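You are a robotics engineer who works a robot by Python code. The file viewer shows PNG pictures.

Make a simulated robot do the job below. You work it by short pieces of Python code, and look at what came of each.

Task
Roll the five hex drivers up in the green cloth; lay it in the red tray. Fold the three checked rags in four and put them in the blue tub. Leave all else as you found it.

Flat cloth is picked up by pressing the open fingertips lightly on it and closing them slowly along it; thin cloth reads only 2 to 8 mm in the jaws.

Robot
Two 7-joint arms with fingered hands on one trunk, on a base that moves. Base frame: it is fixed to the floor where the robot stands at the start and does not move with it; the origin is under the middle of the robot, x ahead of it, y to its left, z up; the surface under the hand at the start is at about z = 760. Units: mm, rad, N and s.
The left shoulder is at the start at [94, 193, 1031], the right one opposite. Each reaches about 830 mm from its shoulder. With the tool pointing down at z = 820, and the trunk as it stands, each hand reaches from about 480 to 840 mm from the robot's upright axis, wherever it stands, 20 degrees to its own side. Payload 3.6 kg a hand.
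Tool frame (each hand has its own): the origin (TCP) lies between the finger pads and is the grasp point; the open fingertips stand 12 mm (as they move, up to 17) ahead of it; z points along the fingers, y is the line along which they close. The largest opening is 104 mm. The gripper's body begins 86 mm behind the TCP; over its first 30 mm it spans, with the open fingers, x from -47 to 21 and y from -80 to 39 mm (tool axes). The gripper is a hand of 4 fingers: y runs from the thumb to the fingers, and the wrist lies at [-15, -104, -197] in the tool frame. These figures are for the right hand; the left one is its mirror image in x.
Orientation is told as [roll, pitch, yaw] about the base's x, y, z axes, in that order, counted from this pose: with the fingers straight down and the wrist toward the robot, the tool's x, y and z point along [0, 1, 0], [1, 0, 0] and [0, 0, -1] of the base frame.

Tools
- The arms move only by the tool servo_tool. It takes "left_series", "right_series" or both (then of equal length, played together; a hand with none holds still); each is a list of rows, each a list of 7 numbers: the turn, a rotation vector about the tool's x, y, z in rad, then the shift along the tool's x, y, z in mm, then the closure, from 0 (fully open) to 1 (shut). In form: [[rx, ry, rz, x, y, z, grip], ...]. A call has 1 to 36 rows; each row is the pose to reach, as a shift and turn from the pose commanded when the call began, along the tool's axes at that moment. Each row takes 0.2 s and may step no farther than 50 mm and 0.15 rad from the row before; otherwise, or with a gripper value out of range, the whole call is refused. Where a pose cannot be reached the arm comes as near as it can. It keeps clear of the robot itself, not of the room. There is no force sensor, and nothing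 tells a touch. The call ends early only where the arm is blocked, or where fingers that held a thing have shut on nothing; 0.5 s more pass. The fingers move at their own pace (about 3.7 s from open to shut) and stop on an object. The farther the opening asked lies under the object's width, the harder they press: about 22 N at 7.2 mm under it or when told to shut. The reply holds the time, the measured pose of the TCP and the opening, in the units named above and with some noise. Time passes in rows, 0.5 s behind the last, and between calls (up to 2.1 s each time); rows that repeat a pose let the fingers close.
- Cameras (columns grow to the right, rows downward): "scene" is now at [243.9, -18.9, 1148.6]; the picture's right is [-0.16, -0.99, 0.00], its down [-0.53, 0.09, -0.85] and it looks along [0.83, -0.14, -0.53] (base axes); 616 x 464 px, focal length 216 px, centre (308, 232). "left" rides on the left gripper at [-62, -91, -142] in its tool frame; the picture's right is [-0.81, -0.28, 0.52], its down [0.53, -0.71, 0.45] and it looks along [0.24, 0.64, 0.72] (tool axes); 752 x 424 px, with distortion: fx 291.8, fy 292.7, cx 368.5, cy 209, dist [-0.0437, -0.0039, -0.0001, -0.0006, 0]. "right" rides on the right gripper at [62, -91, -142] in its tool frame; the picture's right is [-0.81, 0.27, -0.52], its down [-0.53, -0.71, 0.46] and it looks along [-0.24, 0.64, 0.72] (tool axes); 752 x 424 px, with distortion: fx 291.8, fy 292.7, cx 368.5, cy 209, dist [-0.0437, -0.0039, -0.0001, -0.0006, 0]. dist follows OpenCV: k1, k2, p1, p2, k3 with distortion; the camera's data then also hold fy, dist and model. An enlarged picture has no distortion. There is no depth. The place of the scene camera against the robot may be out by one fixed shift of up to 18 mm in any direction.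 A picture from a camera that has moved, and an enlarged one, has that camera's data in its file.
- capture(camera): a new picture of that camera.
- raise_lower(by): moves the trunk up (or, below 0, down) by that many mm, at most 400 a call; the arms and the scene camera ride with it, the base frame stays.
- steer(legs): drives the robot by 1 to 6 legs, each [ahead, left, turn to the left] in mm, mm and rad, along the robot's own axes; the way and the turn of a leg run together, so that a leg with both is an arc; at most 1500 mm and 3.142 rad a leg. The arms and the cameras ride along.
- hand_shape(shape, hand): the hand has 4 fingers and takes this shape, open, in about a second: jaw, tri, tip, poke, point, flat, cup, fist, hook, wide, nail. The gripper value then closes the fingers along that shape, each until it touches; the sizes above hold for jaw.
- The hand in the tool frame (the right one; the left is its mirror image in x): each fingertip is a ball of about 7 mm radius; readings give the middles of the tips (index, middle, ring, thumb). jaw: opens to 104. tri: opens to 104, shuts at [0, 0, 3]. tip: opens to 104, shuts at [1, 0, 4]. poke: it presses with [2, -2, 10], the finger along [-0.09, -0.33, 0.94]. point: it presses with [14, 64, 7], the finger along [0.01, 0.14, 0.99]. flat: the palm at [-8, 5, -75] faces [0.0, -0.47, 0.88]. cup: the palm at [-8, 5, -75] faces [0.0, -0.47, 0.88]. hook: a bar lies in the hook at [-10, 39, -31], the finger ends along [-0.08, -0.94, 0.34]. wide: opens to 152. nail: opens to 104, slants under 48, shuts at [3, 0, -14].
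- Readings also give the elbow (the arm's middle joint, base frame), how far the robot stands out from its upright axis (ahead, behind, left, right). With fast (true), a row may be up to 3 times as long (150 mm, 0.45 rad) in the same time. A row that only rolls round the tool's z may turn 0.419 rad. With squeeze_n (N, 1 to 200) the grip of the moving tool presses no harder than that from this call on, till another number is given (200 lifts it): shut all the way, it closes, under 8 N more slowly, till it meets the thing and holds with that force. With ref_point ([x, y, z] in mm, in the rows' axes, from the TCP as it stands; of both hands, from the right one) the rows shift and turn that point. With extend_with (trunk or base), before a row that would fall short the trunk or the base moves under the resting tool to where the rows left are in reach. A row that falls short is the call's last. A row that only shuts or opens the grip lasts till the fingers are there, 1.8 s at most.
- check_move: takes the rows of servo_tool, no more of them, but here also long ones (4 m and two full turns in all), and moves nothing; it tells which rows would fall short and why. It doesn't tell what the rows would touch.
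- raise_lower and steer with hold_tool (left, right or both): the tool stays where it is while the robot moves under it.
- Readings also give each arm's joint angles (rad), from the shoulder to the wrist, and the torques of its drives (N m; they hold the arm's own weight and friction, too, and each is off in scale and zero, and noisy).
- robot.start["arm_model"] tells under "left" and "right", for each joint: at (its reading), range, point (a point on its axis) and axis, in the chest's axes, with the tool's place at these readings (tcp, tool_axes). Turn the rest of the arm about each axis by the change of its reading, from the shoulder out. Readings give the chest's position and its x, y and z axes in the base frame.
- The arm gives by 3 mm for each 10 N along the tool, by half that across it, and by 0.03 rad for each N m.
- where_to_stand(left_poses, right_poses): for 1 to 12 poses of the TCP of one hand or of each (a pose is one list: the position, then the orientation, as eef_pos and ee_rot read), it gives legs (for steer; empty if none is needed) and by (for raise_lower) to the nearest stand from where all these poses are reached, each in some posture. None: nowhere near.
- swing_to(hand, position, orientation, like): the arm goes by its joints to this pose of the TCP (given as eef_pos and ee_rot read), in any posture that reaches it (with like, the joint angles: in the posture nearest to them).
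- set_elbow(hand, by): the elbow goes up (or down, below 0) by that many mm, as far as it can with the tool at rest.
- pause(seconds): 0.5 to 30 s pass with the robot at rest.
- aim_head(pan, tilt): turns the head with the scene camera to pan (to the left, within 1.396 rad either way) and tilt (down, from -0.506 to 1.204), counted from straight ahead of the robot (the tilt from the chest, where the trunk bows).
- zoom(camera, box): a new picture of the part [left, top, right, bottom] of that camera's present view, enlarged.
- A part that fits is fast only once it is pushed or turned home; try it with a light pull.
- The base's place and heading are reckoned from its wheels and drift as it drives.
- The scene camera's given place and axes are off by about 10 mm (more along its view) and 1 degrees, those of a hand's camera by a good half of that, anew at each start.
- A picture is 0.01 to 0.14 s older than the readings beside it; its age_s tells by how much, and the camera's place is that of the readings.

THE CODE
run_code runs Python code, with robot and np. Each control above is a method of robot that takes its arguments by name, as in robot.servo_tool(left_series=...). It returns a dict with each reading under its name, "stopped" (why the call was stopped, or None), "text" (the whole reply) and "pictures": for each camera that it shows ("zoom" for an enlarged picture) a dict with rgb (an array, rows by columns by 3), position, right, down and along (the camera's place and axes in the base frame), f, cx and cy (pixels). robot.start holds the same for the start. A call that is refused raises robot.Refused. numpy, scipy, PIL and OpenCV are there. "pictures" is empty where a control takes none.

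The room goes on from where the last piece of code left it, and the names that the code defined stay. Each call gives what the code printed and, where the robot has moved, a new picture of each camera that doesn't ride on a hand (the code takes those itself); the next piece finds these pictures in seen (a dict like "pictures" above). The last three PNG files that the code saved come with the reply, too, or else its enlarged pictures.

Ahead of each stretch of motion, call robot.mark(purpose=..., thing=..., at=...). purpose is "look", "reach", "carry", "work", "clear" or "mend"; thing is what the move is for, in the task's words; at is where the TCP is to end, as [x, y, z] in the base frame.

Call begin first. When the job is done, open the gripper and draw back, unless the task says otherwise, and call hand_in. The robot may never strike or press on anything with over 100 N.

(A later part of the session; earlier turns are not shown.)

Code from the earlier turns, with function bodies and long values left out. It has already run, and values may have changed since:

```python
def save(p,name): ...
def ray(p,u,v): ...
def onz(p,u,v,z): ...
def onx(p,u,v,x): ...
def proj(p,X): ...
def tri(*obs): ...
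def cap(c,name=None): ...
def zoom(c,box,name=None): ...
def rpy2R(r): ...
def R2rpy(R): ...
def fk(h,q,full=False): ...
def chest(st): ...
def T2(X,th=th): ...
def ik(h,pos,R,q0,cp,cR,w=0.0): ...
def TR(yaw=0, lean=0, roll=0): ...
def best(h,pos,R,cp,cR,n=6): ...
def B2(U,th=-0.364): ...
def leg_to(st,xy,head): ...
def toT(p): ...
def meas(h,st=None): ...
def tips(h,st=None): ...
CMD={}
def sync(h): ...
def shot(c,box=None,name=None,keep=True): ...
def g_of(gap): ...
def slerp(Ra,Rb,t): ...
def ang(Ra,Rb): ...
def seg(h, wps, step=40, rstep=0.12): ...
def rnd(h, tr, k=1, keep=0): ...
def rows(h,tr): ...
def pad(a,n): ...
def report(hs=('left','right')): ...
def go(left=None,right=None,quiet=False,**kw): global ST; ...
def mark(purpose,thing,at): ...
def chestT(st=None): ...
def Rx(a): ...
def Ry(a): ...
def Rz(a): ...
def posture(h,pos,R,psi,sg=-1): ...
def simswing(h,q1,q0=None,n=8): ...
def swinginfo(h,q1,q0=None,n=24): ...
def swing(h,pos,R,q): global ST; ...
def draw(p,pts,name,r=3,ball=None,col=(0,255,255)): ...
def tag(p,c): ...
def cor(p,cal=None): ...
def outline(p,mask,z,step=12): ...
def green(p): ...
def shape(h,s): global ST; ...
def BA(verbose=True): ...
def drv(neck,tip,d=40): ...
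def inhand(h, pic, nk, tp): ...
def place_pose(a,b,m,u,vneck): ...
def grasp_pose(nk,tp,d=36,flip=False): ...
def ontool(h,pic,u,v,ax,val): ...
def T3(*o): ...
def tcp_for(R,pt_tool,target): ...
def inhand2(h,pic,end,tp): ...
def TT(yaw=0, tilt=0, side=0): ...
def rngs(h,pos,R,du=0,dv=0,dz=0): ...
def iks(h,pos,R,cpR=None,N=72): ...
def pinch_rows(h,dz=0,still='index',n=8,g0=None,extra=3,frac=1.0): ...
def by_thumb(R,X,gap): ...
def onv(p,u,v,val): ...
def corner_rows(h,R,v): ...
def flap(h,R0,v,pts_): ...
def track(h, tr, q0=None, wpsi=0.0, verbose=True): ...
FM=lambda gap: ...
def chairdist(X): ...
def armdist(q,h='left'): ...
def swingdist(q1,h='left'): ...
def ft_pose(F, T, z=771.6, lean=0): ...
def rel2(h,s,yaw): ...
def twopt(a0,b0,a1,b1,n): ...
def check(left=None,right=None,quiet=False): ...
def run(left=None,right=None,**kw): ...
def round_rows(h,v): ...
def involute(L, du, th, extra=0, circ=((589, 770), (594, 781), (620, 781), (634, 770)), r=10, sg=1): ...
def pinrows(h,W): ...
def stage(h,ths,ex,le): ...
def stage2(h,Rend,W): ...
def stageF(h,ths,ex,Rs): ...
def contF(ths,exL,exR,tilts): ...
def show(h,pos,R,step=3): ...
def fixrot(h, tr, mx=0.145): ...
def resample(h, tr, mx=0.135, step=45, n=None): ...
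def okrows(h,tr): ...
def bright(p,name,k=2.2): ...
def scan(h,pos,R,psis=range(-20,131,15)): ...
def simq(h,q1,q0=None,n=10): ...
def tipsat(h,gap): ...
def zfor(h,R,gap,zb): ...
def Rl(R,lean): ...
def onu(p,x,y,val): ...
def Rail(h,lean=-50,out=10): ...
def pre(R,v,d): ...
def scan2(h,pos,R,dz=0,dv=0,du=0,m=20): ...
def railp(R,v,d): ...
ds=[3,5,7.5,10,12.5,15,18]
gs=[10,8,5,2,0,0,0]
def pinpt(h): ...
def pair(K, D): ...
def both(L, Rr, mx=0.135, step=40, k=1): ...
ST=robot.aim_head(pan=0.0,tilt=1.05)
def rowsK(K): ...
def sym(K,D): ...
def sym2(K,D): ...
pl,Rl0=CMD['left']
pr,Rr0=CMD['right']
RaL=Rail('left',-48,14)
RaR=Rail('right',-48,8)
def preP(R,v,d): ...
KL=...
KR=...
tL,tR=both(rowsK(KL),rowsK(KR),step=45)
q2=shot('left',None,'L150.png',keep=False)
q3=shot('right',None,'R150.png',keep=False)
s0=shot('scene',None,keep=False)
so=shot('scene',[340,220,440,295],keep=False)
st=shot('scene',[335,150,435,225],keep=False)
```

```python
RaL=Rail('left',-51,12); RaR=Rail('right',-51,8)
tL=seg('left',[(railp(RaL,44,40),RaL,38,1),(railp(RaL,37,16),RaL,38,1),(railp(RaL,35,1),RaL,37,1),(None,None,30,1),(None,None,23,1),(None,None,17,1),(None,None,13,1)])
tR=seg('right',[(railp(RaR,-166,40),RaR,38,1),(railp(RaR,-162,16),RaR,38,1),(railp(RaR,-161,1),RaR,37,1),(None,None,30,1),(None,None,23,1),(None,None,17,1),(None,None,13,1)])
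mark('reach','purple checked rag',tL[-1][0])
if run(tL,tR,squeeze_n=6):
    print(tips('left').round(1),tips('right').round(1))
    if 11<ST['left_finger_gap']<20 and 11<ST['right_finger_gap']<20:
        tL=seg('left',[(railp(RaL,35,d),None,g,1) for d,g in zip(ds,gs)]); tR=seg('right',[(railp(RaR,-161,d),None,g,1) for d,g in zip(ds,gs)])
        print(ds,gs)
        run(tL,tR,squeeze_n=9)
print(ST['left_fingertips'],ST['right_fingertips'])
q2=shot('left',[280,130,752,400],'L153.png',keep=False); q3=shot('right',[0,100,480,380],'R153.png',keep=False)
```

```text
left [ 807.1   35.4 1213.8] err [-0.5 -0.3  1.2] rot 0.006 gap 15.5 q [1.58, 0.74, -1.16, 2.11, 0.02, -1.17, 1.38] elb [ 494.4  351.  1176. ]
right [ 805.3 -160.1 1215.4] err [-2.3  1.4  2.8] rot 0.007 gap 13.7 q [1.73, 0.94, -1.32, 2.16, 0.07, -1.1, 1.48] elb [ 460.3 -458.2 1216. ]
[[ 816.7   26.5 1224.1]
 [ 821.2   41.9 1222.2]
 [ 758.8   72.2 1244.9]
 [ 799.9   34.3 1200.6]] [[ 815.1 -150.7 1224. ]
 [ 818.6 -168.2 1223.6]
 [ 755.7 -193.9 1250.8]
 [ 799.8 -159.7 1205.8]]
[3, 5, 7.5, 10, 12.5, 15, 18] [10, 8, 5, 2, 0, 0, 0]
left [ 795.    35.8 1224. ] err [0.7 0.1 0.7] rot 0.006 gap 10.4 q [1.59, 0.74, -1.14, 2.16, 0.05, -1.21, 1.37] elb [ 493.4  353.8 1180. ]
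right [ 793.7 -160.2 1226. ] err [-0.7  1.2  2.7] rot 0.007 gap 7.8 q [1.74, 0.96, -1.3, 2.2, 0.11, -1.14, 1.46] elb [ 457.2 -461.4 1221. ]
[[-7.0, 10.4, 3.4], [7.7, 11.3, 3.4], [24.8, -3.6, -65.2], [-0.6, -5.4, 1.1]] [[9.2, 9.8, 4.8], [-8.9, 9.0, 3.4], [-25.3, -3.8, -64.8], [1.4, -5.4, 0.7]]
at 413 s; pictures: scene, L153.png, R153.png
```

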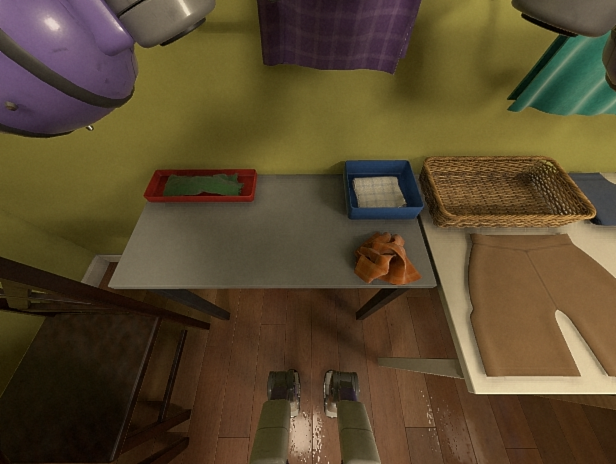

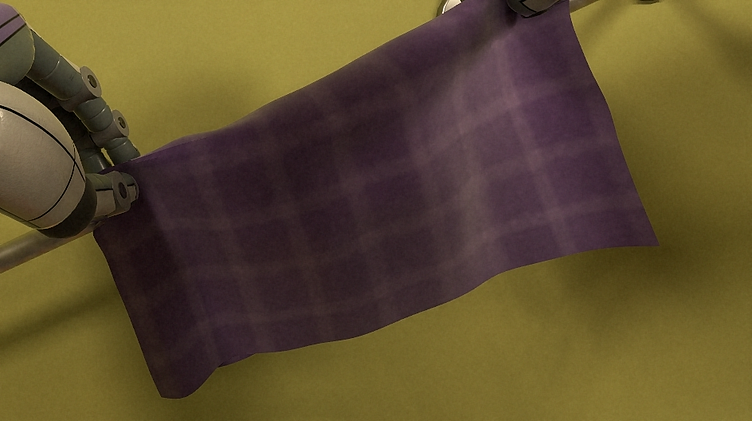

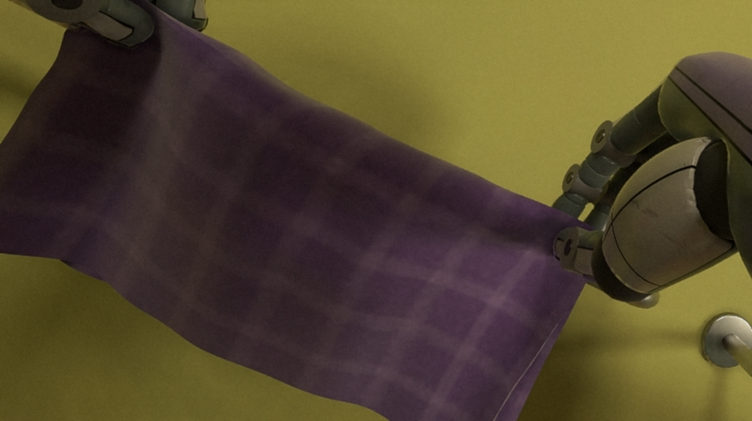

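```python
print(pinpt('left'),pinpt('right'))
K1=[((780,-63,1255),0,RaL,RaR),((760,-63,1292),0,RaL,RaR),((742,-63,1318),0,RaL,RaR),((722,-63,1305),-4,TT(-4,-48,-14),TT(8,-48,10)),((706,-63,1250),-10,TT(-6,-44,-20),TT(16,-42,12))]
K2=[((690,-65,1170),-20,TT(-6,-40,-26),TT(26,-34,12)),((665,-68,1085),-36,TT(-2,-33,-32),TT(42,-24,10)),((636,-72,1005),-57,TT(8,-22,-36),TT(60,-13,6)),((614,-78,945),-76,TT(19,-13,-38),TT(75,-6,2)),((606,-84,905),-88,TT(28,-8,-38),TR(85,-2))]
K3=[((606,-62,877),-90,TT(33,-6,-38),TR(88,2)),((606,0,826),-90,TT(42,-4,-36),TR(88,7)),((606,55,783),-90,TT(48,-2,-34),TR(88,11)),((606,72,773),-90,TT(50,0,-33),TR(88,13))]
tL,tR=both(*pair(K1+K2+K3,199),step=36); print(len(tL))
o=track('left',tL,verbose=False); print([round(armdist(x[1])) for x in o]); [print(x[0],x[1].round(2).tolist(),x[3].round()) for x in o[::3]+o[-1:]]
o=track('right',tR,verbose=False); [print(x[0],x[1].round(2).tolist(),x[3].round()) for x in o[::3]+o[-1:]]; print(check(tL,tR))
```

```text
[ 796.5   34.8 1219. ] [ 796.5 -160.9 1219. ]
24
out of reach
[260, 275, 286, 298, 288, 269]
74 [1.69, 0.76, -1.15, 2.21, 0.15, -1.27, 1.37] [ 495.  359. 1205.]
74 [1.83, 0.7, -1.06, 2.36, 0.34, -1.62, 1.39] [ 510.  344. 1242.]
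74 [1.72, 0.75, -1.08, 2.51, 0.31, -1.68, 1.54] [ 498.  357. 1214.]
82 [1.84, 0.98, -1.3, 2.25, 0.2, -1.17, 1.45] [ 452. -467. 1240.]
82 [2.02, 1.0, -1.25, 2.36, 0.46, -1.33, 1.38] [ 444. -472. 1277.]
82 [1.84, 1.12, -1.26, 2.38, 0.52, -1.08, 1.21] [ 417. -491. 1245.]
82 [1.62, 1.13, -1.24, 2.27, 0.68, -0.81, 0.81] [ 409. -494. 1212.]
82 [1.55, 1.02, -1.28, 2.05, 1.11, -0.71, 0.16] [ 432. -475. 1189.]
82 [1.53, 0.83, -1.37, 1.78, 1.48, -0.81, -0.43] [ 473. -433. 1167.]
82 [1.51, 0.55, -1.46, 1.42, 1.69, -0.95, -0.83] [ 514. -362. 1139.]
82 [1.48, 0.23, -1.58, 1.13, 1.57, -0.9, -0.75] [ 536. -265. 1116.]
82 [1.44, -0.08, -1.65, 0.73, 1.59, -0.89, -0.82] [ 529. -170. 1105.]
24 rows: left hand would fall short: row 7, 8, 9, 10, 11, 12, 13, 14, 15, 16, 17, 18, 19, 20, 21, 22, 23, 24 (row 7: joint 4 at its end (1 is at the shoulder); short by 32.0 mm and 0.052 rad; another posture of the arm reaches the last pos
False
at 413 s; pictures: scene
```

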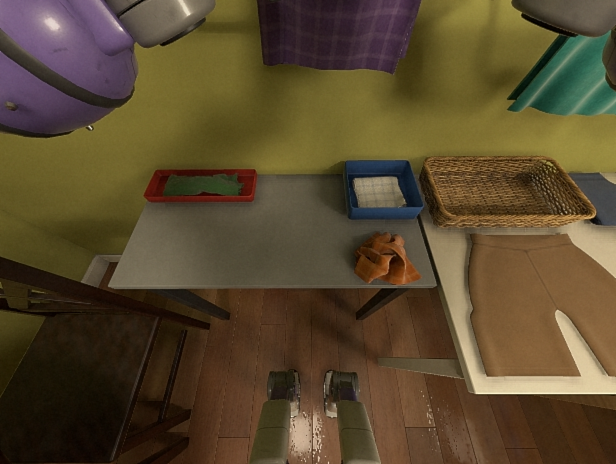

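```python
K1=[((780,-63,1255),0,RaL,RaR),((760,-63,1292),0,RaL,RaR),((744,-64,1318),0,TT(-2,-49,-8),RaR),((728,-68,1305),-1,TT(0,-46,-8),TT(8,-46,10)),((720,-76,1245),-3,TT(2,-42,-10),TT(14,-40,12))]
K2=[((714,-86,1155),-7,TT(4,-36,-14),TT(22,-33,12)),((700,-94,1065),-18,TT(8,-29,-20),TT(36,-24,10)),((672,-96,1003),-38,TT(13,-21,-27),TT(52,-15,7)),((636,-90,970),-63,TT(20,-13,-33),TT(69,-8,3)),((612,-85,945),-82,TT(26,-9,-37),TT(80,-4,1)),((606,-80,903),-89,TT(30,-7,-38),TR(86,-1))]
K3=[((606,-58,873),-90,TT(34,-6,-38),TR(88,2)),((606,0,824),-90,TT(42,-4,-36),TR(88,6)),((606,52,783),-90,TT(48,-2,-34),TR(88,10)),((606,68,773),-90,TT(50,0,-33),TR(88,12))]
tL,tR=both(*pair(K1+K2+K3,199),step=36); print(len(tL))
o=track('left',tL,verbose=False); [print(x[0],x[1].round(2).tolist(),x[3].round()) for x in o[::3]+o[-1:]]; print(max(x[1][3] for x in o),min(x[1][5] for x in o))
o=track('right',tR,verbose=False); [print(x[0],x[1].round(2).tolist(),x[3].round()) for x in o[::4]+o[-1:]]; print(check(tL,tR))
```

```text
25
out of reach
74 [1.69, 0.76, -1.15, 2.21, 0.15, -1.27, 1.37] [ 495.  359. 1204.]
74 [1.86, 0.62, -1.07, 2.29, 0.35, -1.73, 1.34] [ 524.  322. 1247.]
74 [1.7, 0.62, -1.18, 2.39, 0.26, -1.79, 1.54] [ 521.  321. 1201.]
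74 [1.53, 0.65, -1.33, 2.43, 0.14, -1.75, 1.78] [ 504.  327. 1153.]
70 [1.33, 0.65, -1.43, 2.49, 0.04, -1.74, 2.0] [ 479.  327. 1104.]
66 [1.23, 0.63, -1.42, 2.51, 0.01, -1.74, 2.04] [ 466.  324. 1082.]
2.5085040133751075 -1.7929156314097467
82 [1.84, 0.98, -1.3, 2.25, 0.2, -1.17, 1.45] [ 453. -467. 1240.]
82 [2.0, 1.08, -1.27, 2.37, 0.56, -1.23, 1.32] [ 426. -485. 1271.]
82 [1.58, 1.21, -1.18, 2.31, 0.57, -0.85, 1.01] [ 388. -505. 1213.]
82 [1.43, 1.1, -1.19, 2.01, 1.12, -0.66, 0.13] [ 407. -489. 1180.]
82 [1.55, 0.82, -1.36, 1.72, 1.57, -0.86, -0.54] [ 475. -433. 1169.]
82 [1.5, 0.46, -1.49, 1.35, 1.65, -0.93, -0.81] [ 523. -337. 1131.]
82 [1.44, -0.05, -1.64, 0.77, 1.6, -0.87, -0.82] [ 530. -180. 1104.]
82 [1.44, -0.05, -1.64, 0.77, 1.6, -0.87, -0.82] [ 530. -180. 1104.]
25 rows: left hand would fall short: row 15, 16, 17 (row 15: joint 4 at its end (1 is at the shoulder); short by 17.0 mm and 0.052 rad; another posture of the arm reaches the last pose; with extend_with the robot looks for a place from whi
False
at 413 s; pictures: scene
```

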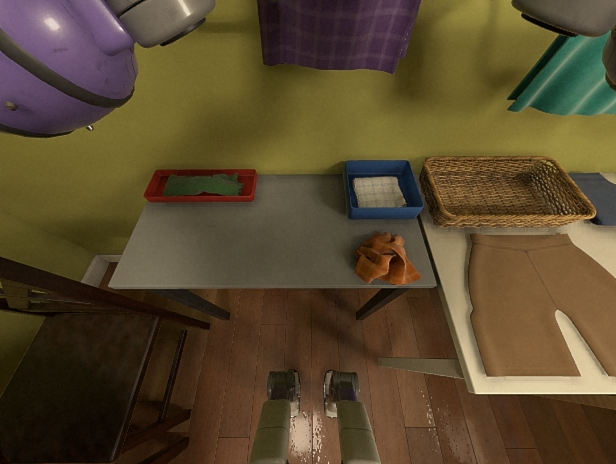

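```python
K2=[((716,-86,1155),-7,TT(4,-35,-14),TT(22,-33,12)),((705,-94,1065),-18,TT(8,-25,-19),TT(36,-24,10)),((683,-97,1003),-38,TT(13,-14,-25),TT(52,-15,7)),((654,-92,970),-63,TT(20,-5,-30),TT(69,-8,3)),((628,-84,940),-82,TT(26,-2,-33),TT(80,-4,1)),((608,-78,900),-89,TT(30,-3,-36),TR(86,-1))]
K3=[((606,-56,871),-90,TT(34,-3,-37),TR(88,2)),((606,0,824),-90,TT(42,-3,-36),TR(88,6)),((606,52,783),-90,TT(48,-2,-34),TR(88,10)),((606,68,773),-90,TT(50,0,-33),TR(88,12))]
tL,tR=both(*pair(K1+K2+K3,199),step=36)
o=track('left',tL,verbose=False); print(len(o),len(tL),max(x[1][3] for x in o),min(x[1][5] for x in o))
if check(tL,tR):
    tL,tR=both(*pair(K1+K2,199),step=34)
    mark('carry','purple checked rag',(506,68,775))
    run(tL,tR)
    q2=shot('left',None,'L154.png',keep=False); q3=shot('right',None,'R154.png',keep=False)
```

```text
25 25 2.4665801243963514 -1.7917092850669403
left [511.1 -72.4 903.5] err [1.1 0.4 0.4] rot 0.002 gap 10.0 q [0.88, 0.51, -1.4, 2.41, 0.04, -1.69, 2.22] elb [ 405.1  288.1 1004. ]
right [706.9 -77.8 907.3] err [-0.7 -0.   2.8] rot 0.005 gap 7.8 q [1.7, 0.63, -1.72, 1.48, 1.94, -0.78, -0.89] elb [ 518.2 -382.6 1188. ]
at 419 s; pictures: scene, L154.png, R154.png
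```

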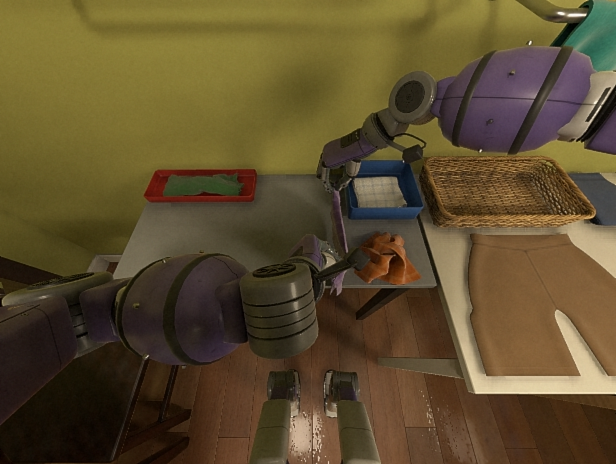

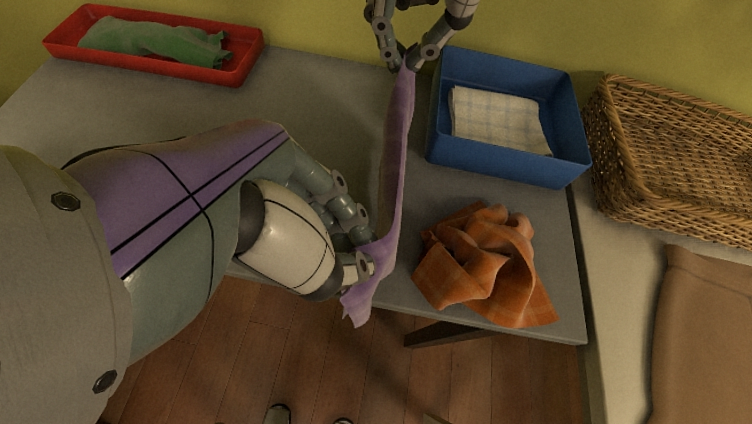

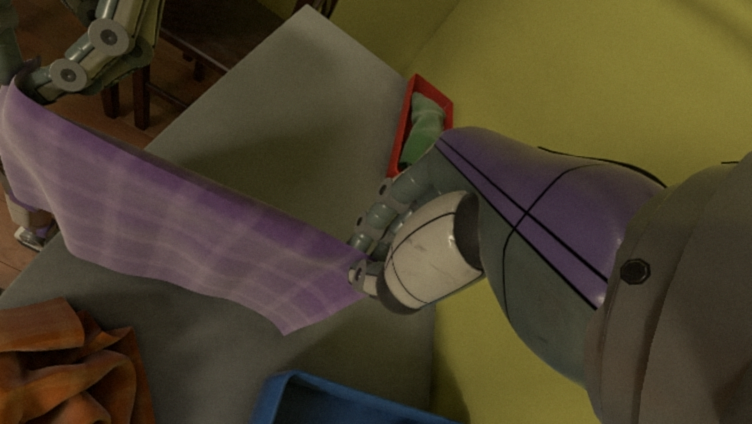

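```python
K3=[((604,-56,871),-90,TT(34,-3,-37),TR(88,2)),((603,0,824),-90,TT(42,-3,-36),TR(88,6)),((603,54,783),-90,TT(48,-2,-34),TR(88,10)),((603,72,772),-90,TT(50,0,-33),TR(88,12))]
tL,tR=both(*pair(K3,199),step=22)
run(tL,tR)
q2=shot('left',None,'L155.png',keep=False); q3=shot('right',None,'R155.png',keep=False)
```

```text
left [506.5  76.1 775.9] err [1.7 0.4 1. ] rot 0.008 gap 10.0 q [0.7, 0.9, -1.33, 2.21, 0.16, -1.27, 2.38] elb [ 336.5  389.3 1050. ]
right [702.3  74.1 777.7] err [-0.3 -0.8  1.7] rot 0.002 gap 7.8 q [1.51, -0.06, -1.84, 0.77, 1.79, -0.79, -0.83] elb [ 536.3 -174.5 1120. ]
at 422 s; pictures: scene, L155.png, R155.png
```

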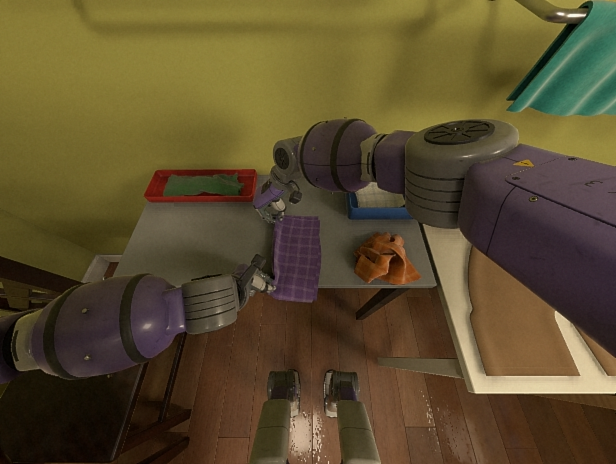

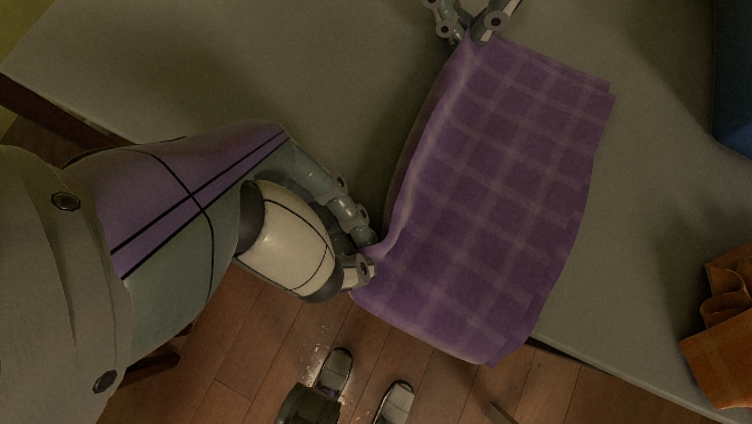

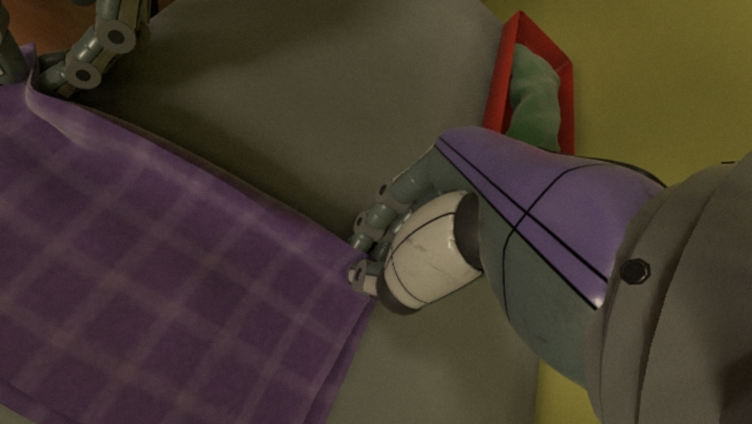

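```python
q1=shot('scene',[245,200,365,315],keep=False); bright(q1,'S156.png',1.8)
Lc=cor(q2)
for a in [(492,367),(482,362),(527,337),(420,335),(356,302),(615,97),(608,82)]: print(a,onz(Lc,*a,762).round(),onz(Lc,*a,750).round())
mark('clear','purple checked rag',CMD['left'][0])
tL=seg('left',[(CMD['left'][0]+[0,3,0],None,12,1),(CMD['left'][0]+[0,6,1],None,18,1)]); tR=seg('right',[(CMD['right'][0]+[0,3,0],None,12,1),(CMD['right'][0]+[0,6,1],None,18,1)])
run(tL,tR); print(ST['left_fingertips'],ST['right_fingertips'])
q2=shot('left',None,keep=False); q3=shot('right',None,keep=False); bright(q2,'L157.png',1.6); bright(q3,'R157.png',1.6)
```

```text
(492, 367) [484. -25. 762.] [483. -30. 750.]
(482, 362) [484. -18. 762.] [483. -23. 750.]
(527, 337) [509. -38. 762.] [510. -44. 750.]
(420, 335) [482.  22. 762.] [481.  20. 750.]
(356, 302) [482.  66. 762.] [481.  67. 750.]
(615, 97) [707. -49. 762.] [720. -55. 750.]
(608, 82) [719. -40. 762.] [733. -46. 750.]
left [505.2  81.8 777.3] err [0.4 0.1 1.4] rot 0.008 gap 16.6 q [0.7, 0.92, -1.33, 2.22, 0.16, -1.26, 2.38] elb [ 334.7  394.  1054. ]
right [701.6  80.7 778. ] err [-1.  -0.2  1. ] rot 0.002 gap 15.9 q [1.49, -0.08, -1.78, 0.75, 1.73, -0.82, -0.82] elb [ 533.6 -170.2 1115. ]
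[[-9.0, 15.7, 3.6], [8.3, 14.4, 2.8], [24.3, -6.7, -54.9], [0.2, -15.7, 3.3]] [[7.7, 16.5, 3.2], [-8.9, 16.4, 4.1], [-24.7, -6.9, -55.3], [0.2, -17.3, 3.1]]
at 423 s; pictures: scene, S156.png, L157.png, R157.png
```

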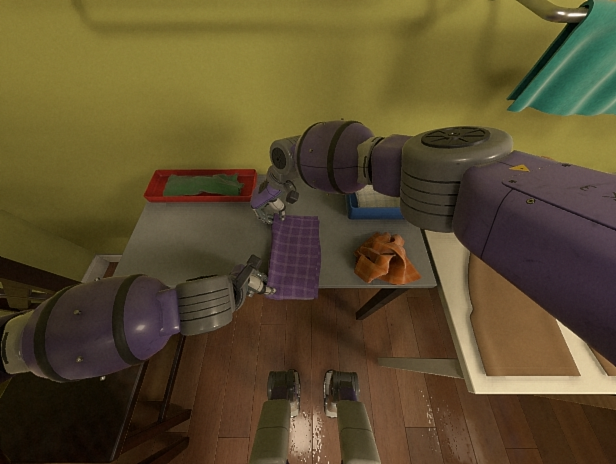

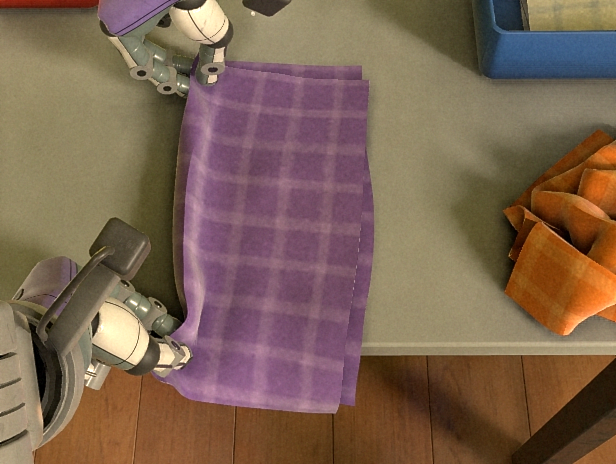

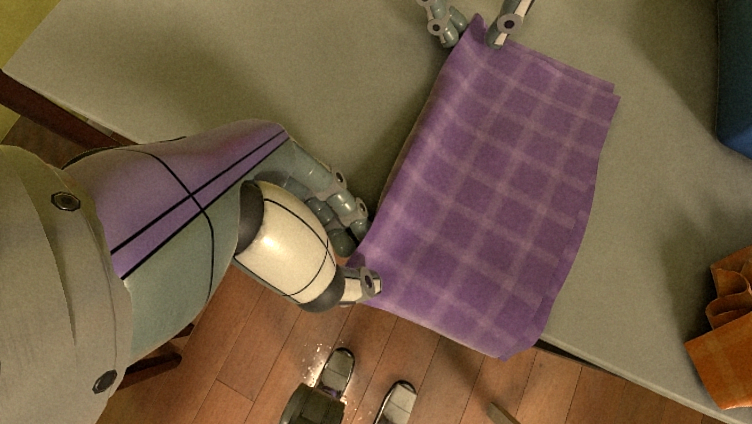

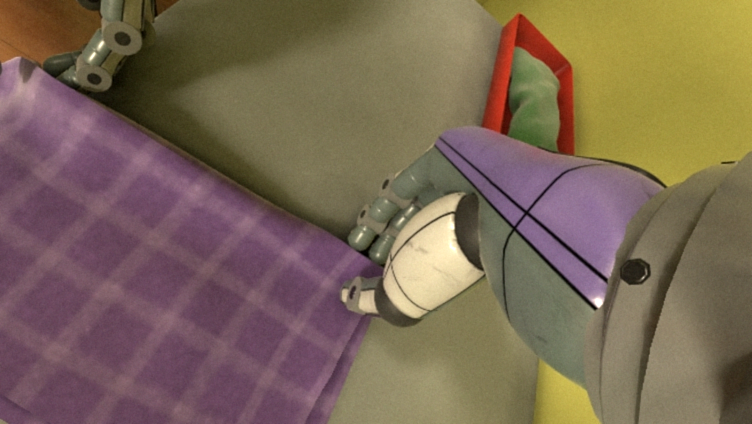

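```python
YW=30; RL=TR(-YW,-53); RR=TR(YW,-53)
vL,vR=78,-9
eL=by_thumb(RL,(466,vL,720),54); eR=by_thumb(RR,(466,vR,720),54)
R0L=CMD['left'][1]; R0R=CMD['right'][1]
KR=[((702,84,794),R0R,18),((697,84,815),TR(85,9),20),((655,62,835),TR(72,-3),26),((592,32,838),TR(58,-18),34),((528,8,825),TR(45,-33),42),((483,0,795),TR(35,-46),50),((471,0,768),TR(31,-51),54),(eR,RR,54)]
KL=[((503,85,794),R0L,18),((497,98,810),slerp(R0L,RL,.08),20),((488,114,815),slerp(R0L,RL,.28),26),((477,117,812),slerp(R0L,RL,.5),34),((468,110,800),slerp(R0L,RL,.7),42),((463,94,782),slerp(R0L,RL,.87),50),((467,78,763),slerp(R0L,RL,.97),54),(eL,RL,54)]
tL,tR=both(rowsK(KL),rowsK(KR),mx=0.14,step=42,k=0)
tL=seg('left',[KL[0]+(1,)])+tL; tR=seg('right',[KR[0]+(1,)])+tR
o=track('left',tL[::3]); print([round(armdist(x[1])) for x in o]); o=track('right',tR); print(check(tL,tR))
```

```text
74 [0.72, 0.96, -1.32, 2.28, 0.2, -1.29, 2.38] step 0.06 [ 336.  401. 1063.]
82 [0.68, 1.07, -1.46, 2.38, -0.21, -1.26, 2.35] step 0.41 [ 315.  421. 1083.]
94 [0.55, 1.1, -1.54, 2.31, -0.75, -1.19, 2.33] step 0.54 [ 289.  427. 1085.]
126 [0.47, 1.07, -1.61, 2.13, -1.25, -1.17, 2.38] step 0.5 [ 275.  421. 1074.]
154 [0.45, 0.96, -1.65, 1.85, -1.67, -1.19, 2.42] step 0.42 [ 274.  401. 1048.]
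[184, 196, 216, 225, 227]
90 [1.52, -0.06, -1.77, 0.81, 1.7, -0.83, -0.76] step 0.06 [ 538. -176. 1123.]
90 [1.54, -0.01, -1.76, 0.91, 1.67, -0.81, -0.68] step 0.1 [ 542. -192. 1128.]
90 [1.55, 0.1, -1.76, 1.12, 1.58, -0.74, -0.5] step 0.2 [ 546. -226. 1132.]
90 [1.55, 0.22, -1.77, 1.33, 1.42, -0.64, -0.26] step 0.24 [ 543. -264. 1132.]
86 [1.49, 0.34, -1.71, 1.51, 1.19, -0.6, -0.03] step 0.23 [ 530. -299. 1119.]
78 [1.34, 0.45, -1.59, 1.68, 0.9, -0.61, 0.17] step 0.29 [ 502. -332. 1089.]
70 [1.16, 0.54, -1.45, 1.82, 0.64, -0.63, 0.31] step 0.26 [ 464. -358. 1057.]
62 [0.95, 0.6, -1.32, 1.94, 0.41, -0.62, 0.4] step 0.22 [ 417. -376. 1028.]
54 [0.72, 0.63, -1.2, 2.02, 0.14, -0.57, 0.5] step 0.27 [ 363. -386. 1004.]
42 [0.44, 0.62, -1.02, 2.06, -0.1, -0.48, 0.53] step 0.29 [ 295. -384.  983.]
26 [0.15, 0.55, -0.84, 2.06, -0.32, -0.32, 0.55] step 0.29 [ 220. -368.  972.]
2 [-0.11, 0.38, -0.63, 1.98, -0.44, -0.07, 0.45] step 0.26 [ 147. -324.  972.]
-26 [-0.28, 0.2, -0.47, 1.87, -0.5, 0.22, 0.35] step 0.29 [  96. -273.  983.]
-46 [-0.32, 0.08, -0.38, 1.72, -0.49, 0.44, 0.26] step 0.22 [  83. -237.  987.]
-54 [-0.26, -0.02, -0.3, 1.51, -0.49, 0.65, 0.21] step 0.21 [  99. -208.  977.]
True
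at 423 s; pictures: scene
```

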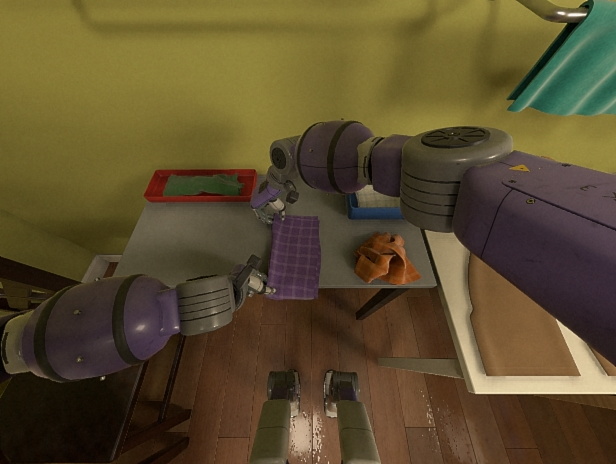

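```python
mark('reach','purple checked rag',eL)
go(left=tL,right=tR)
q2=shot('left',None,keep=False); q3=shot('right',None,keep=False); q1=shot('scene',[225,190,365,320],keep=False)
bright(q2,'L158.png',1.7); bright(q3,'R158.png',1.7); bright(q1,'S158.png',1.7)
```

```text
left [482.8  69.5 749.7] err [1.1 0.6 0.7] rot 0.006 gap 52.2 q [0.53, 0.81, -1.7, 1.56, -1.85, -1.22, 2.46] elb [ 294.7  366.9 1015. ]
right [481.2  -0.1 750.8] err [-0.5 -0.1  1.8] rot 0.006 gap 52.2 q [0.2, 0.48, -1.21, 1.52, -2.09, -0.87, 2.32] elb [ 223.3 -341.9  960. ]
at 427 s; pictures: scene, L158.png, R158.png, S158.png
```

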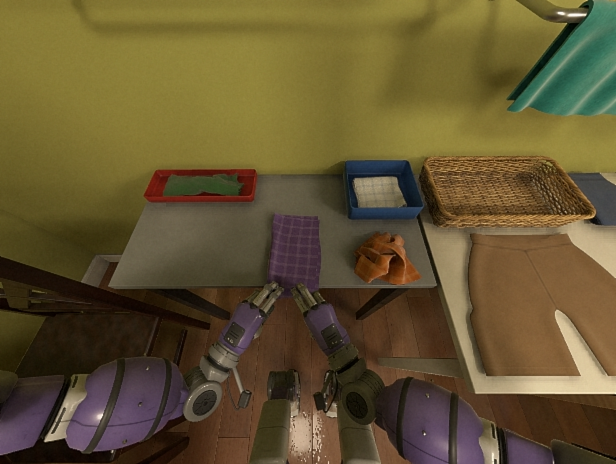

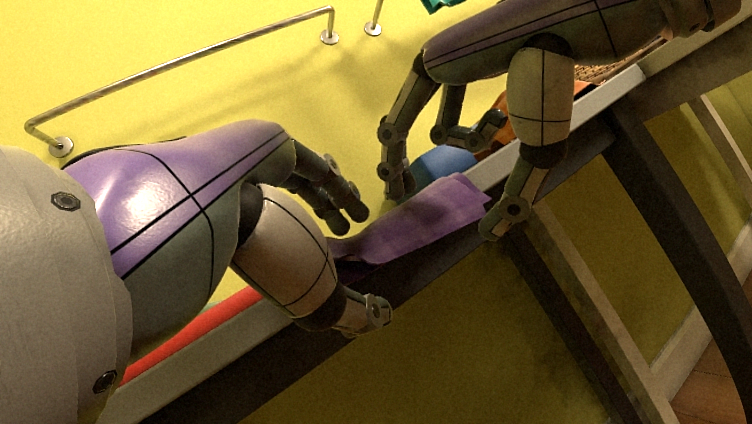

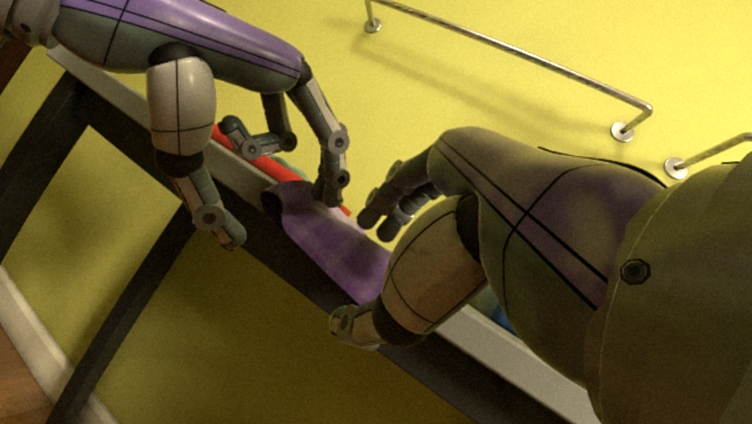

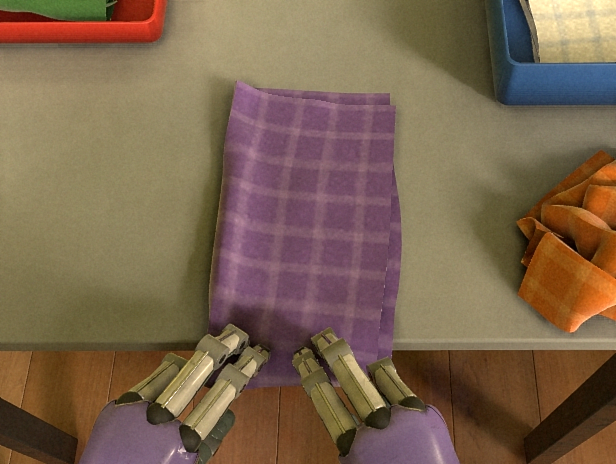

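```python
print(onv(q2,486,213,-20).round(),onv(q2,490,200,-32).round(),onv(q2,380,264,35).round(),onv(q3,275,222,92).round(),onv(q3,360,303,10).round())
C=cor(q1)
for a in [(236,81),(395,106),(390,94),(209,335),(393,340),(380,340)]: print(a,onz(C,*a,764).round())
```

```text
[478. -20. 728.] [483. -32. 733.] [601.  35. 727.] [525.  92. 735.] [611.  10. 704.]
(236, 81) [733.  87. 764.]
(395, 106) [708. -46. 764.]
(390, 94) [720. -42. 764.]
(209, 335) [517.  88. 764.]
(393, 340) [514. -41. 764.]
(380, 340) [514. -32. 764.]
at 427 s; pictures: none, as the robot has not moved
```

```python
def corner_rows2(h,R,v):
    W=[((476,v,712),62),((492,v,711),66),((502.5,v,714),64),((503,v,722),56),((503,v,731),48),((503,v,739),40),((503,v,746),34),((503,v,751),28),((503,v,754),22),((503,v,755),16),((503,v,755.5),11),((503,v,756),6),((503,v,756),0)]
    return seg(h,[(by_thumb(R,X,g),R,g,1) for X,g in W]+[(None,None,0,1)])
tL=corner_rows2('left',RL,76); tR=corner_rows2('right',RR,-14)
mark('reach','purple checked rag',tL[-1][0])
run(tL,tR,squeeze_n=9)
print(ST['left_fingertips'],ST['right_fingertips'],pinpt('left'),pinpt('right'))
q2=shot('left',[270,90,570,330],keep=False); q3=shot('right',[170,90,470,330],keep=False); q1=shot('scene',[225,190,365,320],keep=False)
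bright(q2,'L159.png'); bright(q3,'R159.png'); bright(q1,'S159.png',1.7)
```

```text
left [506.1  75.1 766.8] err [1.5 0.  3.4] rot 0.009 gap 0.0 q [0.56, 0.85, -1.67, 1.62, -1.83, -1.17, 2.47] elb [ 301.5  377.  1026. ]
right [503.5 -12.8 765.8] err [-1.   0.3  2.4] rot 0.006 gap 0.0 q [0.22, 0.52, -1.18, 1.59, -2.04, -0.82, 2.3] elb [ 231.8 -355.8  966. ]
[[-9.2, 5.0, 5.0], [6.6, 6.3, 5.6], [24.3, -6.7, -54.9], [-0.1, -12.2, 5.5]] [[9.0, 4.3, 4.1], [-9.0, 8.4, 4.7], [-25.3, -7.0, -57.3], [0.6, -12.9, 3.7]] [506.6  73.9 759.1] [506.6 -11.9 759.1]
at 432 s; pictures: scene, L159.png, R159.png, S159.png
```

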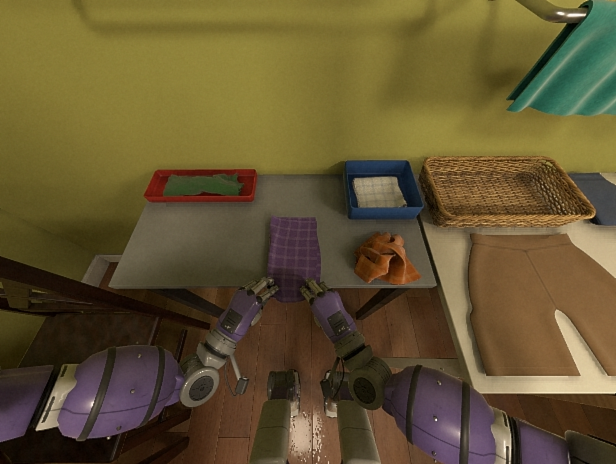

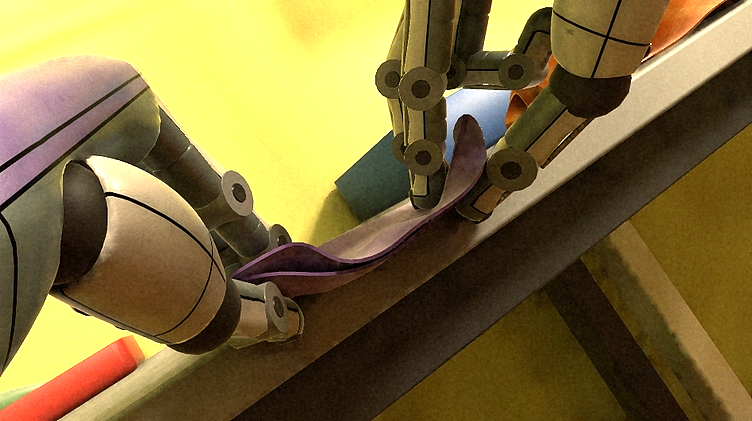

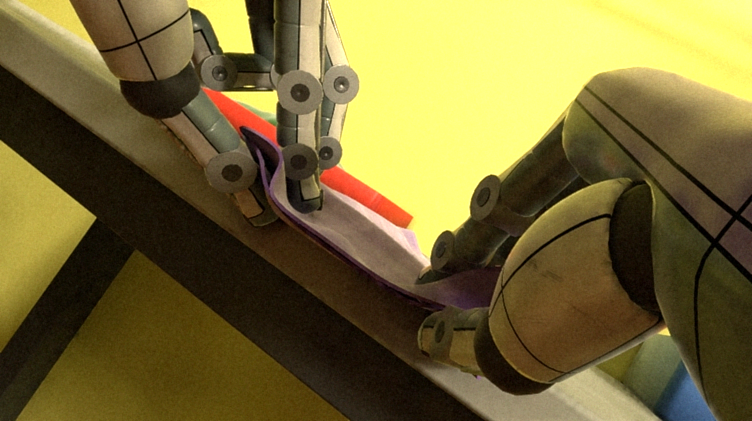

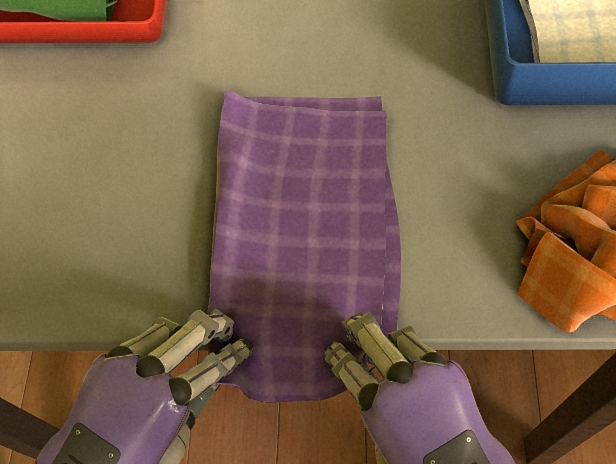

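```python
KA=[((508,31,790),30,-52,0),((525,30,840),30,-47,0),((565,26,905),30,-39,0),((620,12,968),30,-31,0),((675,-25,1018),29,-25,0),((708,-105,1044),27,-22,0),((722,-185,1046),25,-20,0),((727,-220,1032),24,-19,0),((728,-224,1000),23,-18,0)]
tL,tR=both(*sym(KA,88),step=30)
o=track('left',tL,verbose=False); print([round(armdist(x[1])) for x in o],o[-1][1].round(2)); o=track('right',tR,verbose=False); print(o[-1][1].round(2))
mark('carry','purple checked rag',tL[-1][0])
run(tL,tR)
q2=shot('left',None,keep=False); q3=shot('right',None,keep=False); z1=shot('scene',[335,140,445,225],keep=False)
bright(q2,'L160.png',1.5); bright(q3,'R160.png',1.5); bright(z1,'S160.png',1.5)
```

```text
[203, 198, 194, 192, 193, 196, 198, 199, 207, 220, 237, 256, 275, 296, 318, 341, 364, 386, 400, 404] [ 1.8  0.1 -1.8  1.7  0.5 -1.2  1.5]
[ 1.1  1.2 -0.9  2.   0.9 -0.7  0.5]
left [ 728.6 -181.7 1005.8] err [ 0.2 -1.5  0.9] rot 0.005 gap 0.0 q [1.59, 0.16, -1.5, 1.73, 0.35, -1.26, 1.26] elb [ 551.3  182.2 1150. ]
right [ 726.9 -265.4 1007.8] err [-1.6  2.4  2.9] rot 0.008 gap 0.0 q [0.93, 1.2, -0.71, 2.05, 0.9, -0.73, 0.44] elb [ 347.1 -506.6 1152. ]
at 437 s; pictures: scene, L160.png, R160.png, S160.png
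```

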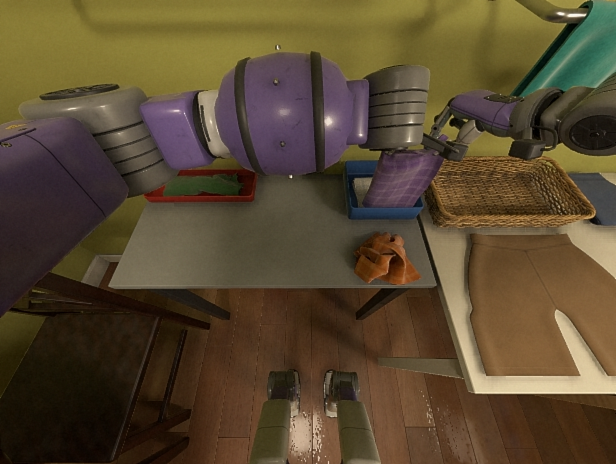

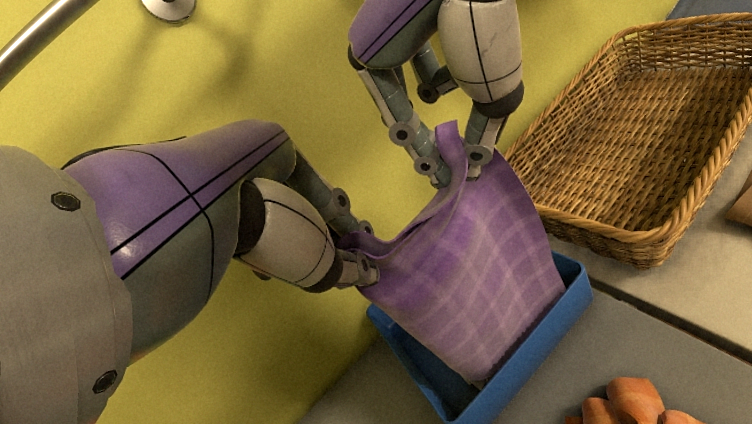

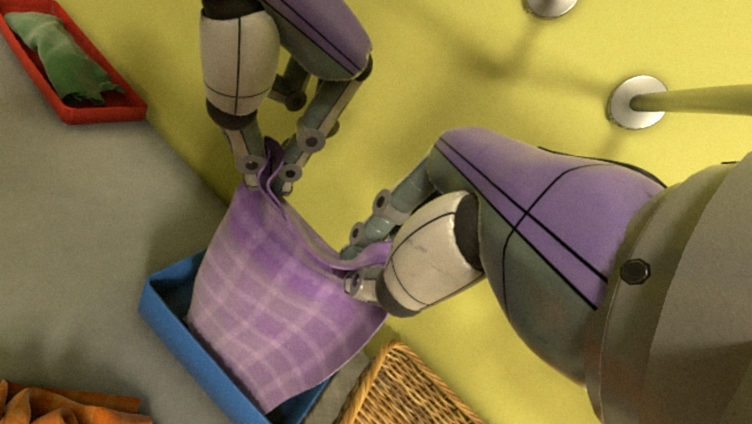

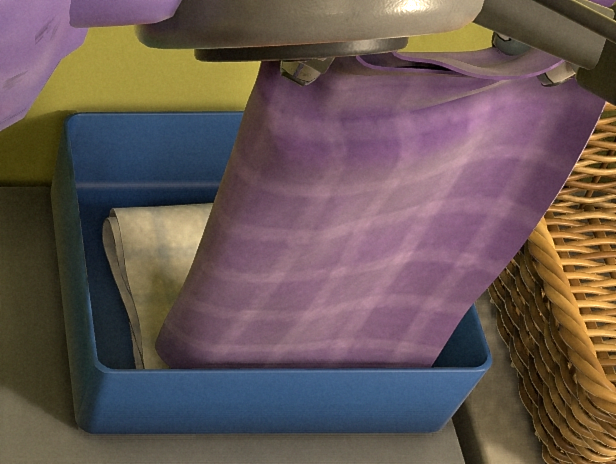

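```python
print('BL',T3((q2,474,385),(q3,188,318)),T3((z1,157,345),(q2,470,382)),'R edge',T3((q2,565,290),(z1,433,366)))
```

```text
BL (array([ 746.7, -168.6,  761.6]), [1.8, 1.8]) (array([ 736. , -168.2,  802.9]), [2.8, 2.8]) R edge (array([ 713.4, -295.6,  820.7]), [1.1, 1.1])
at 437 s; pictures: none, as the robot has not moved
```

```python
KB=[((736,-220,995),22,-18,0),((750,-218,983),22,-18,0),((770,-218,966),22,-18,0),((800,-218,936),22,-18,0),((829,-218,906),22,-18,0),((846,-218,886),22,-18,0)]
tL,tR=both(*sym(KB,90),step=20,mx=0.1)
mark('work','purple checked rag',tL[-1][0])
run(tL,tR)
q2=shot('left',None,keep=False); q3=shot('right',None,keep=False); z1=shot('scene',[335,140,445,225],keep=False)
bright(q2,'L161.png',1.5); bright(q3,'R161.png',1.5); bright(z1,'S161.png',1.5)
```

```text
left [ 846.7 -175.   891.8] err [ 0.2 -1.8  0.9] rot 0.003 gap 0.0 q [1.47, -0.02, -1.53, 0.97, 0.32, -0.71, 1.12] elb [ 536.6  125.2 1117. ]
right [ 845.  -260.   894.5] err [-1.4  2.8  3.6] rot 0.004 gap 0.0 q [1.09, 0.78, -0.89, 1.37, 0.99, -0.53, 0.05] elb [ 430.1 -426.8 1088. ]
at 440 s; pictures: scene, L161.png, R161.png, S161.png
```

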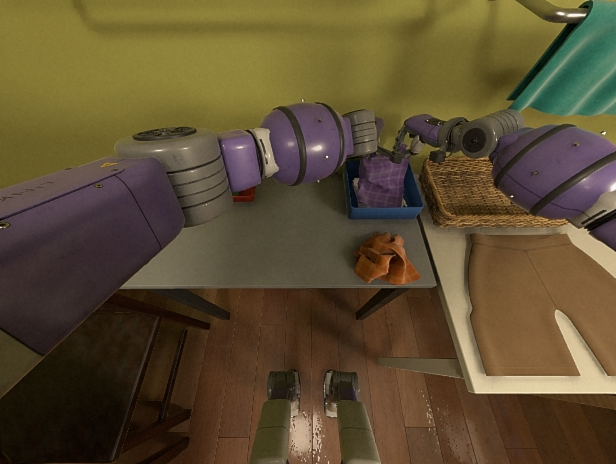

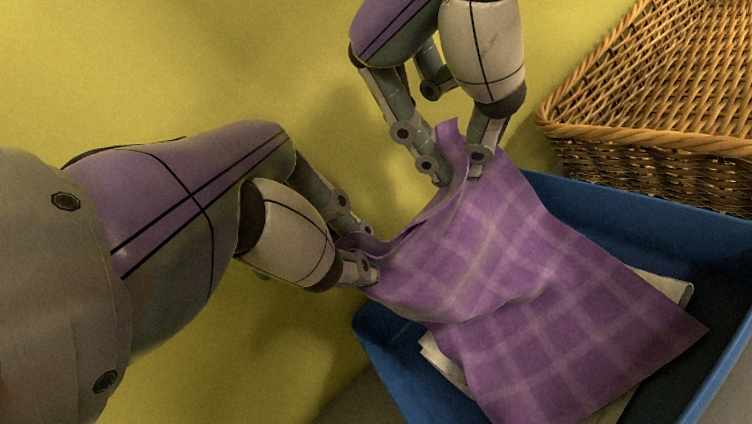

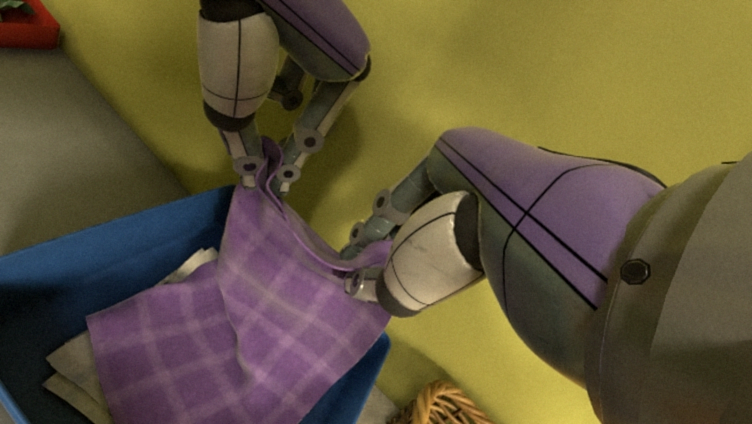

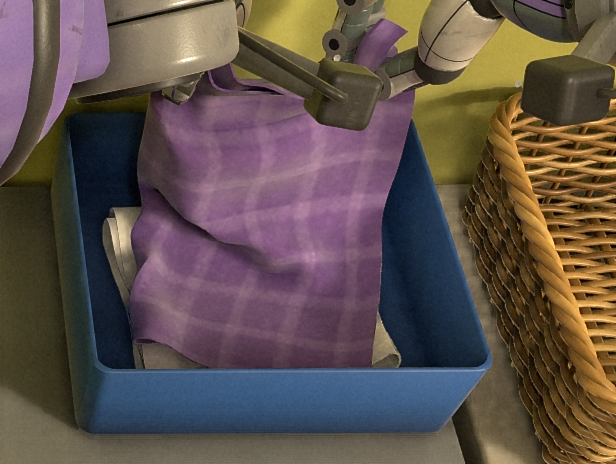

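```python
a1=shot('right',[30,230,290,424],keep=False); a2=shot('left',[400,240,730,424],keep=False); a3=shot('scene',[348,172,408,217],keep=False)
bright(a1,'R162.png',1.7); bright(a2,'L162.png',1.7); bright(a3,'S162.png',1.7)
print('BL',T3((q3,88,317),(z1,133,343)),'BR',onz(cor(q2),709,330,778).round())
```

```text
BL (array([ 763.4, -161.6,  774.7]), [1.7, 1.7]) BR [ 728. -283.  778.]
at 440 s; pictures: R162.png, L162.png, S162.png
```

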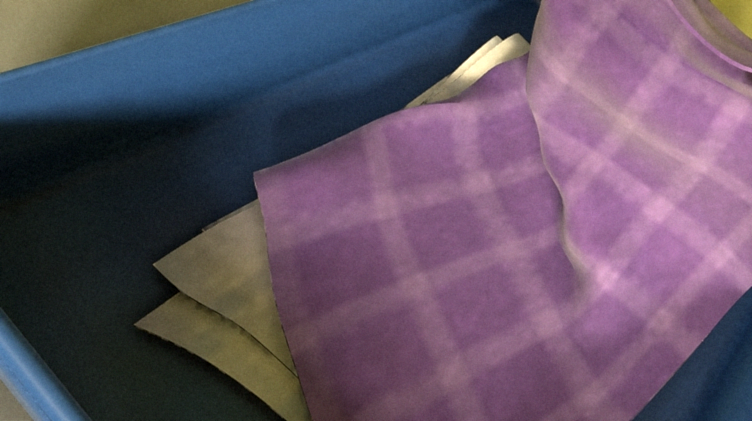

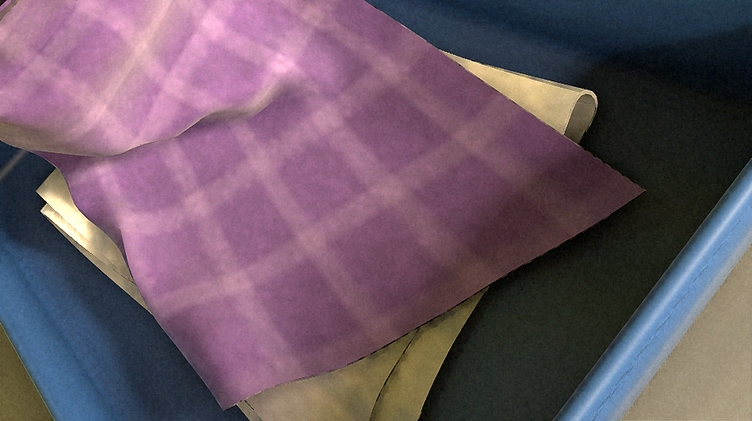

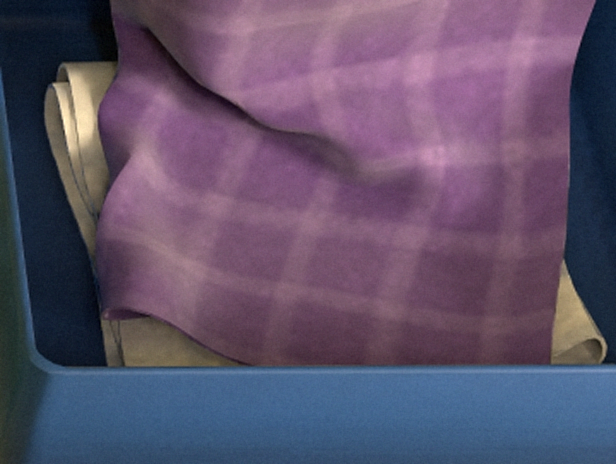

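```python
KB=[((849,-219,905),20,-18,0),((850,-220,922),19,-18,0),((850,-220,931),18,-18,0)]
tL,tR=both(*sym(KB,92),step=14,mx=0.1)
mark('mend','purple checked rag',tL[-1][0])
run(tL,tR)
q2=shot('left',None,keep=False); q3=shot('right',None,keep=False); z1=shot('scene',[335,140,445,225],keep=False)
bright(q2,'L163.png',1.5); bright(q3,'R163.png',1.5); bright(z1,'S163.png',1.5)
```

```text
left [ 850.5 -176.5  935.8] err [ 0.1 -2.3 -0.1] rot 0.009 gap 0.0 q [1.54, -0.02, -1.52, 1.05, 0.36, -0.85, 1.16] elb [ 545.3  127.5 1138. ]
right [ 848.7 -262.4  938.4] err [-1.7  3.4  2.5] rot 0.006 gap 0.0 q [1.12, 0.8, -0.83, 1.47, 0.86, -0.66, 0.22] elb [ 431.3 -432.8 1096. ]
at 441 s; pictures: scene, L163.png, R163.png, S163.png
```

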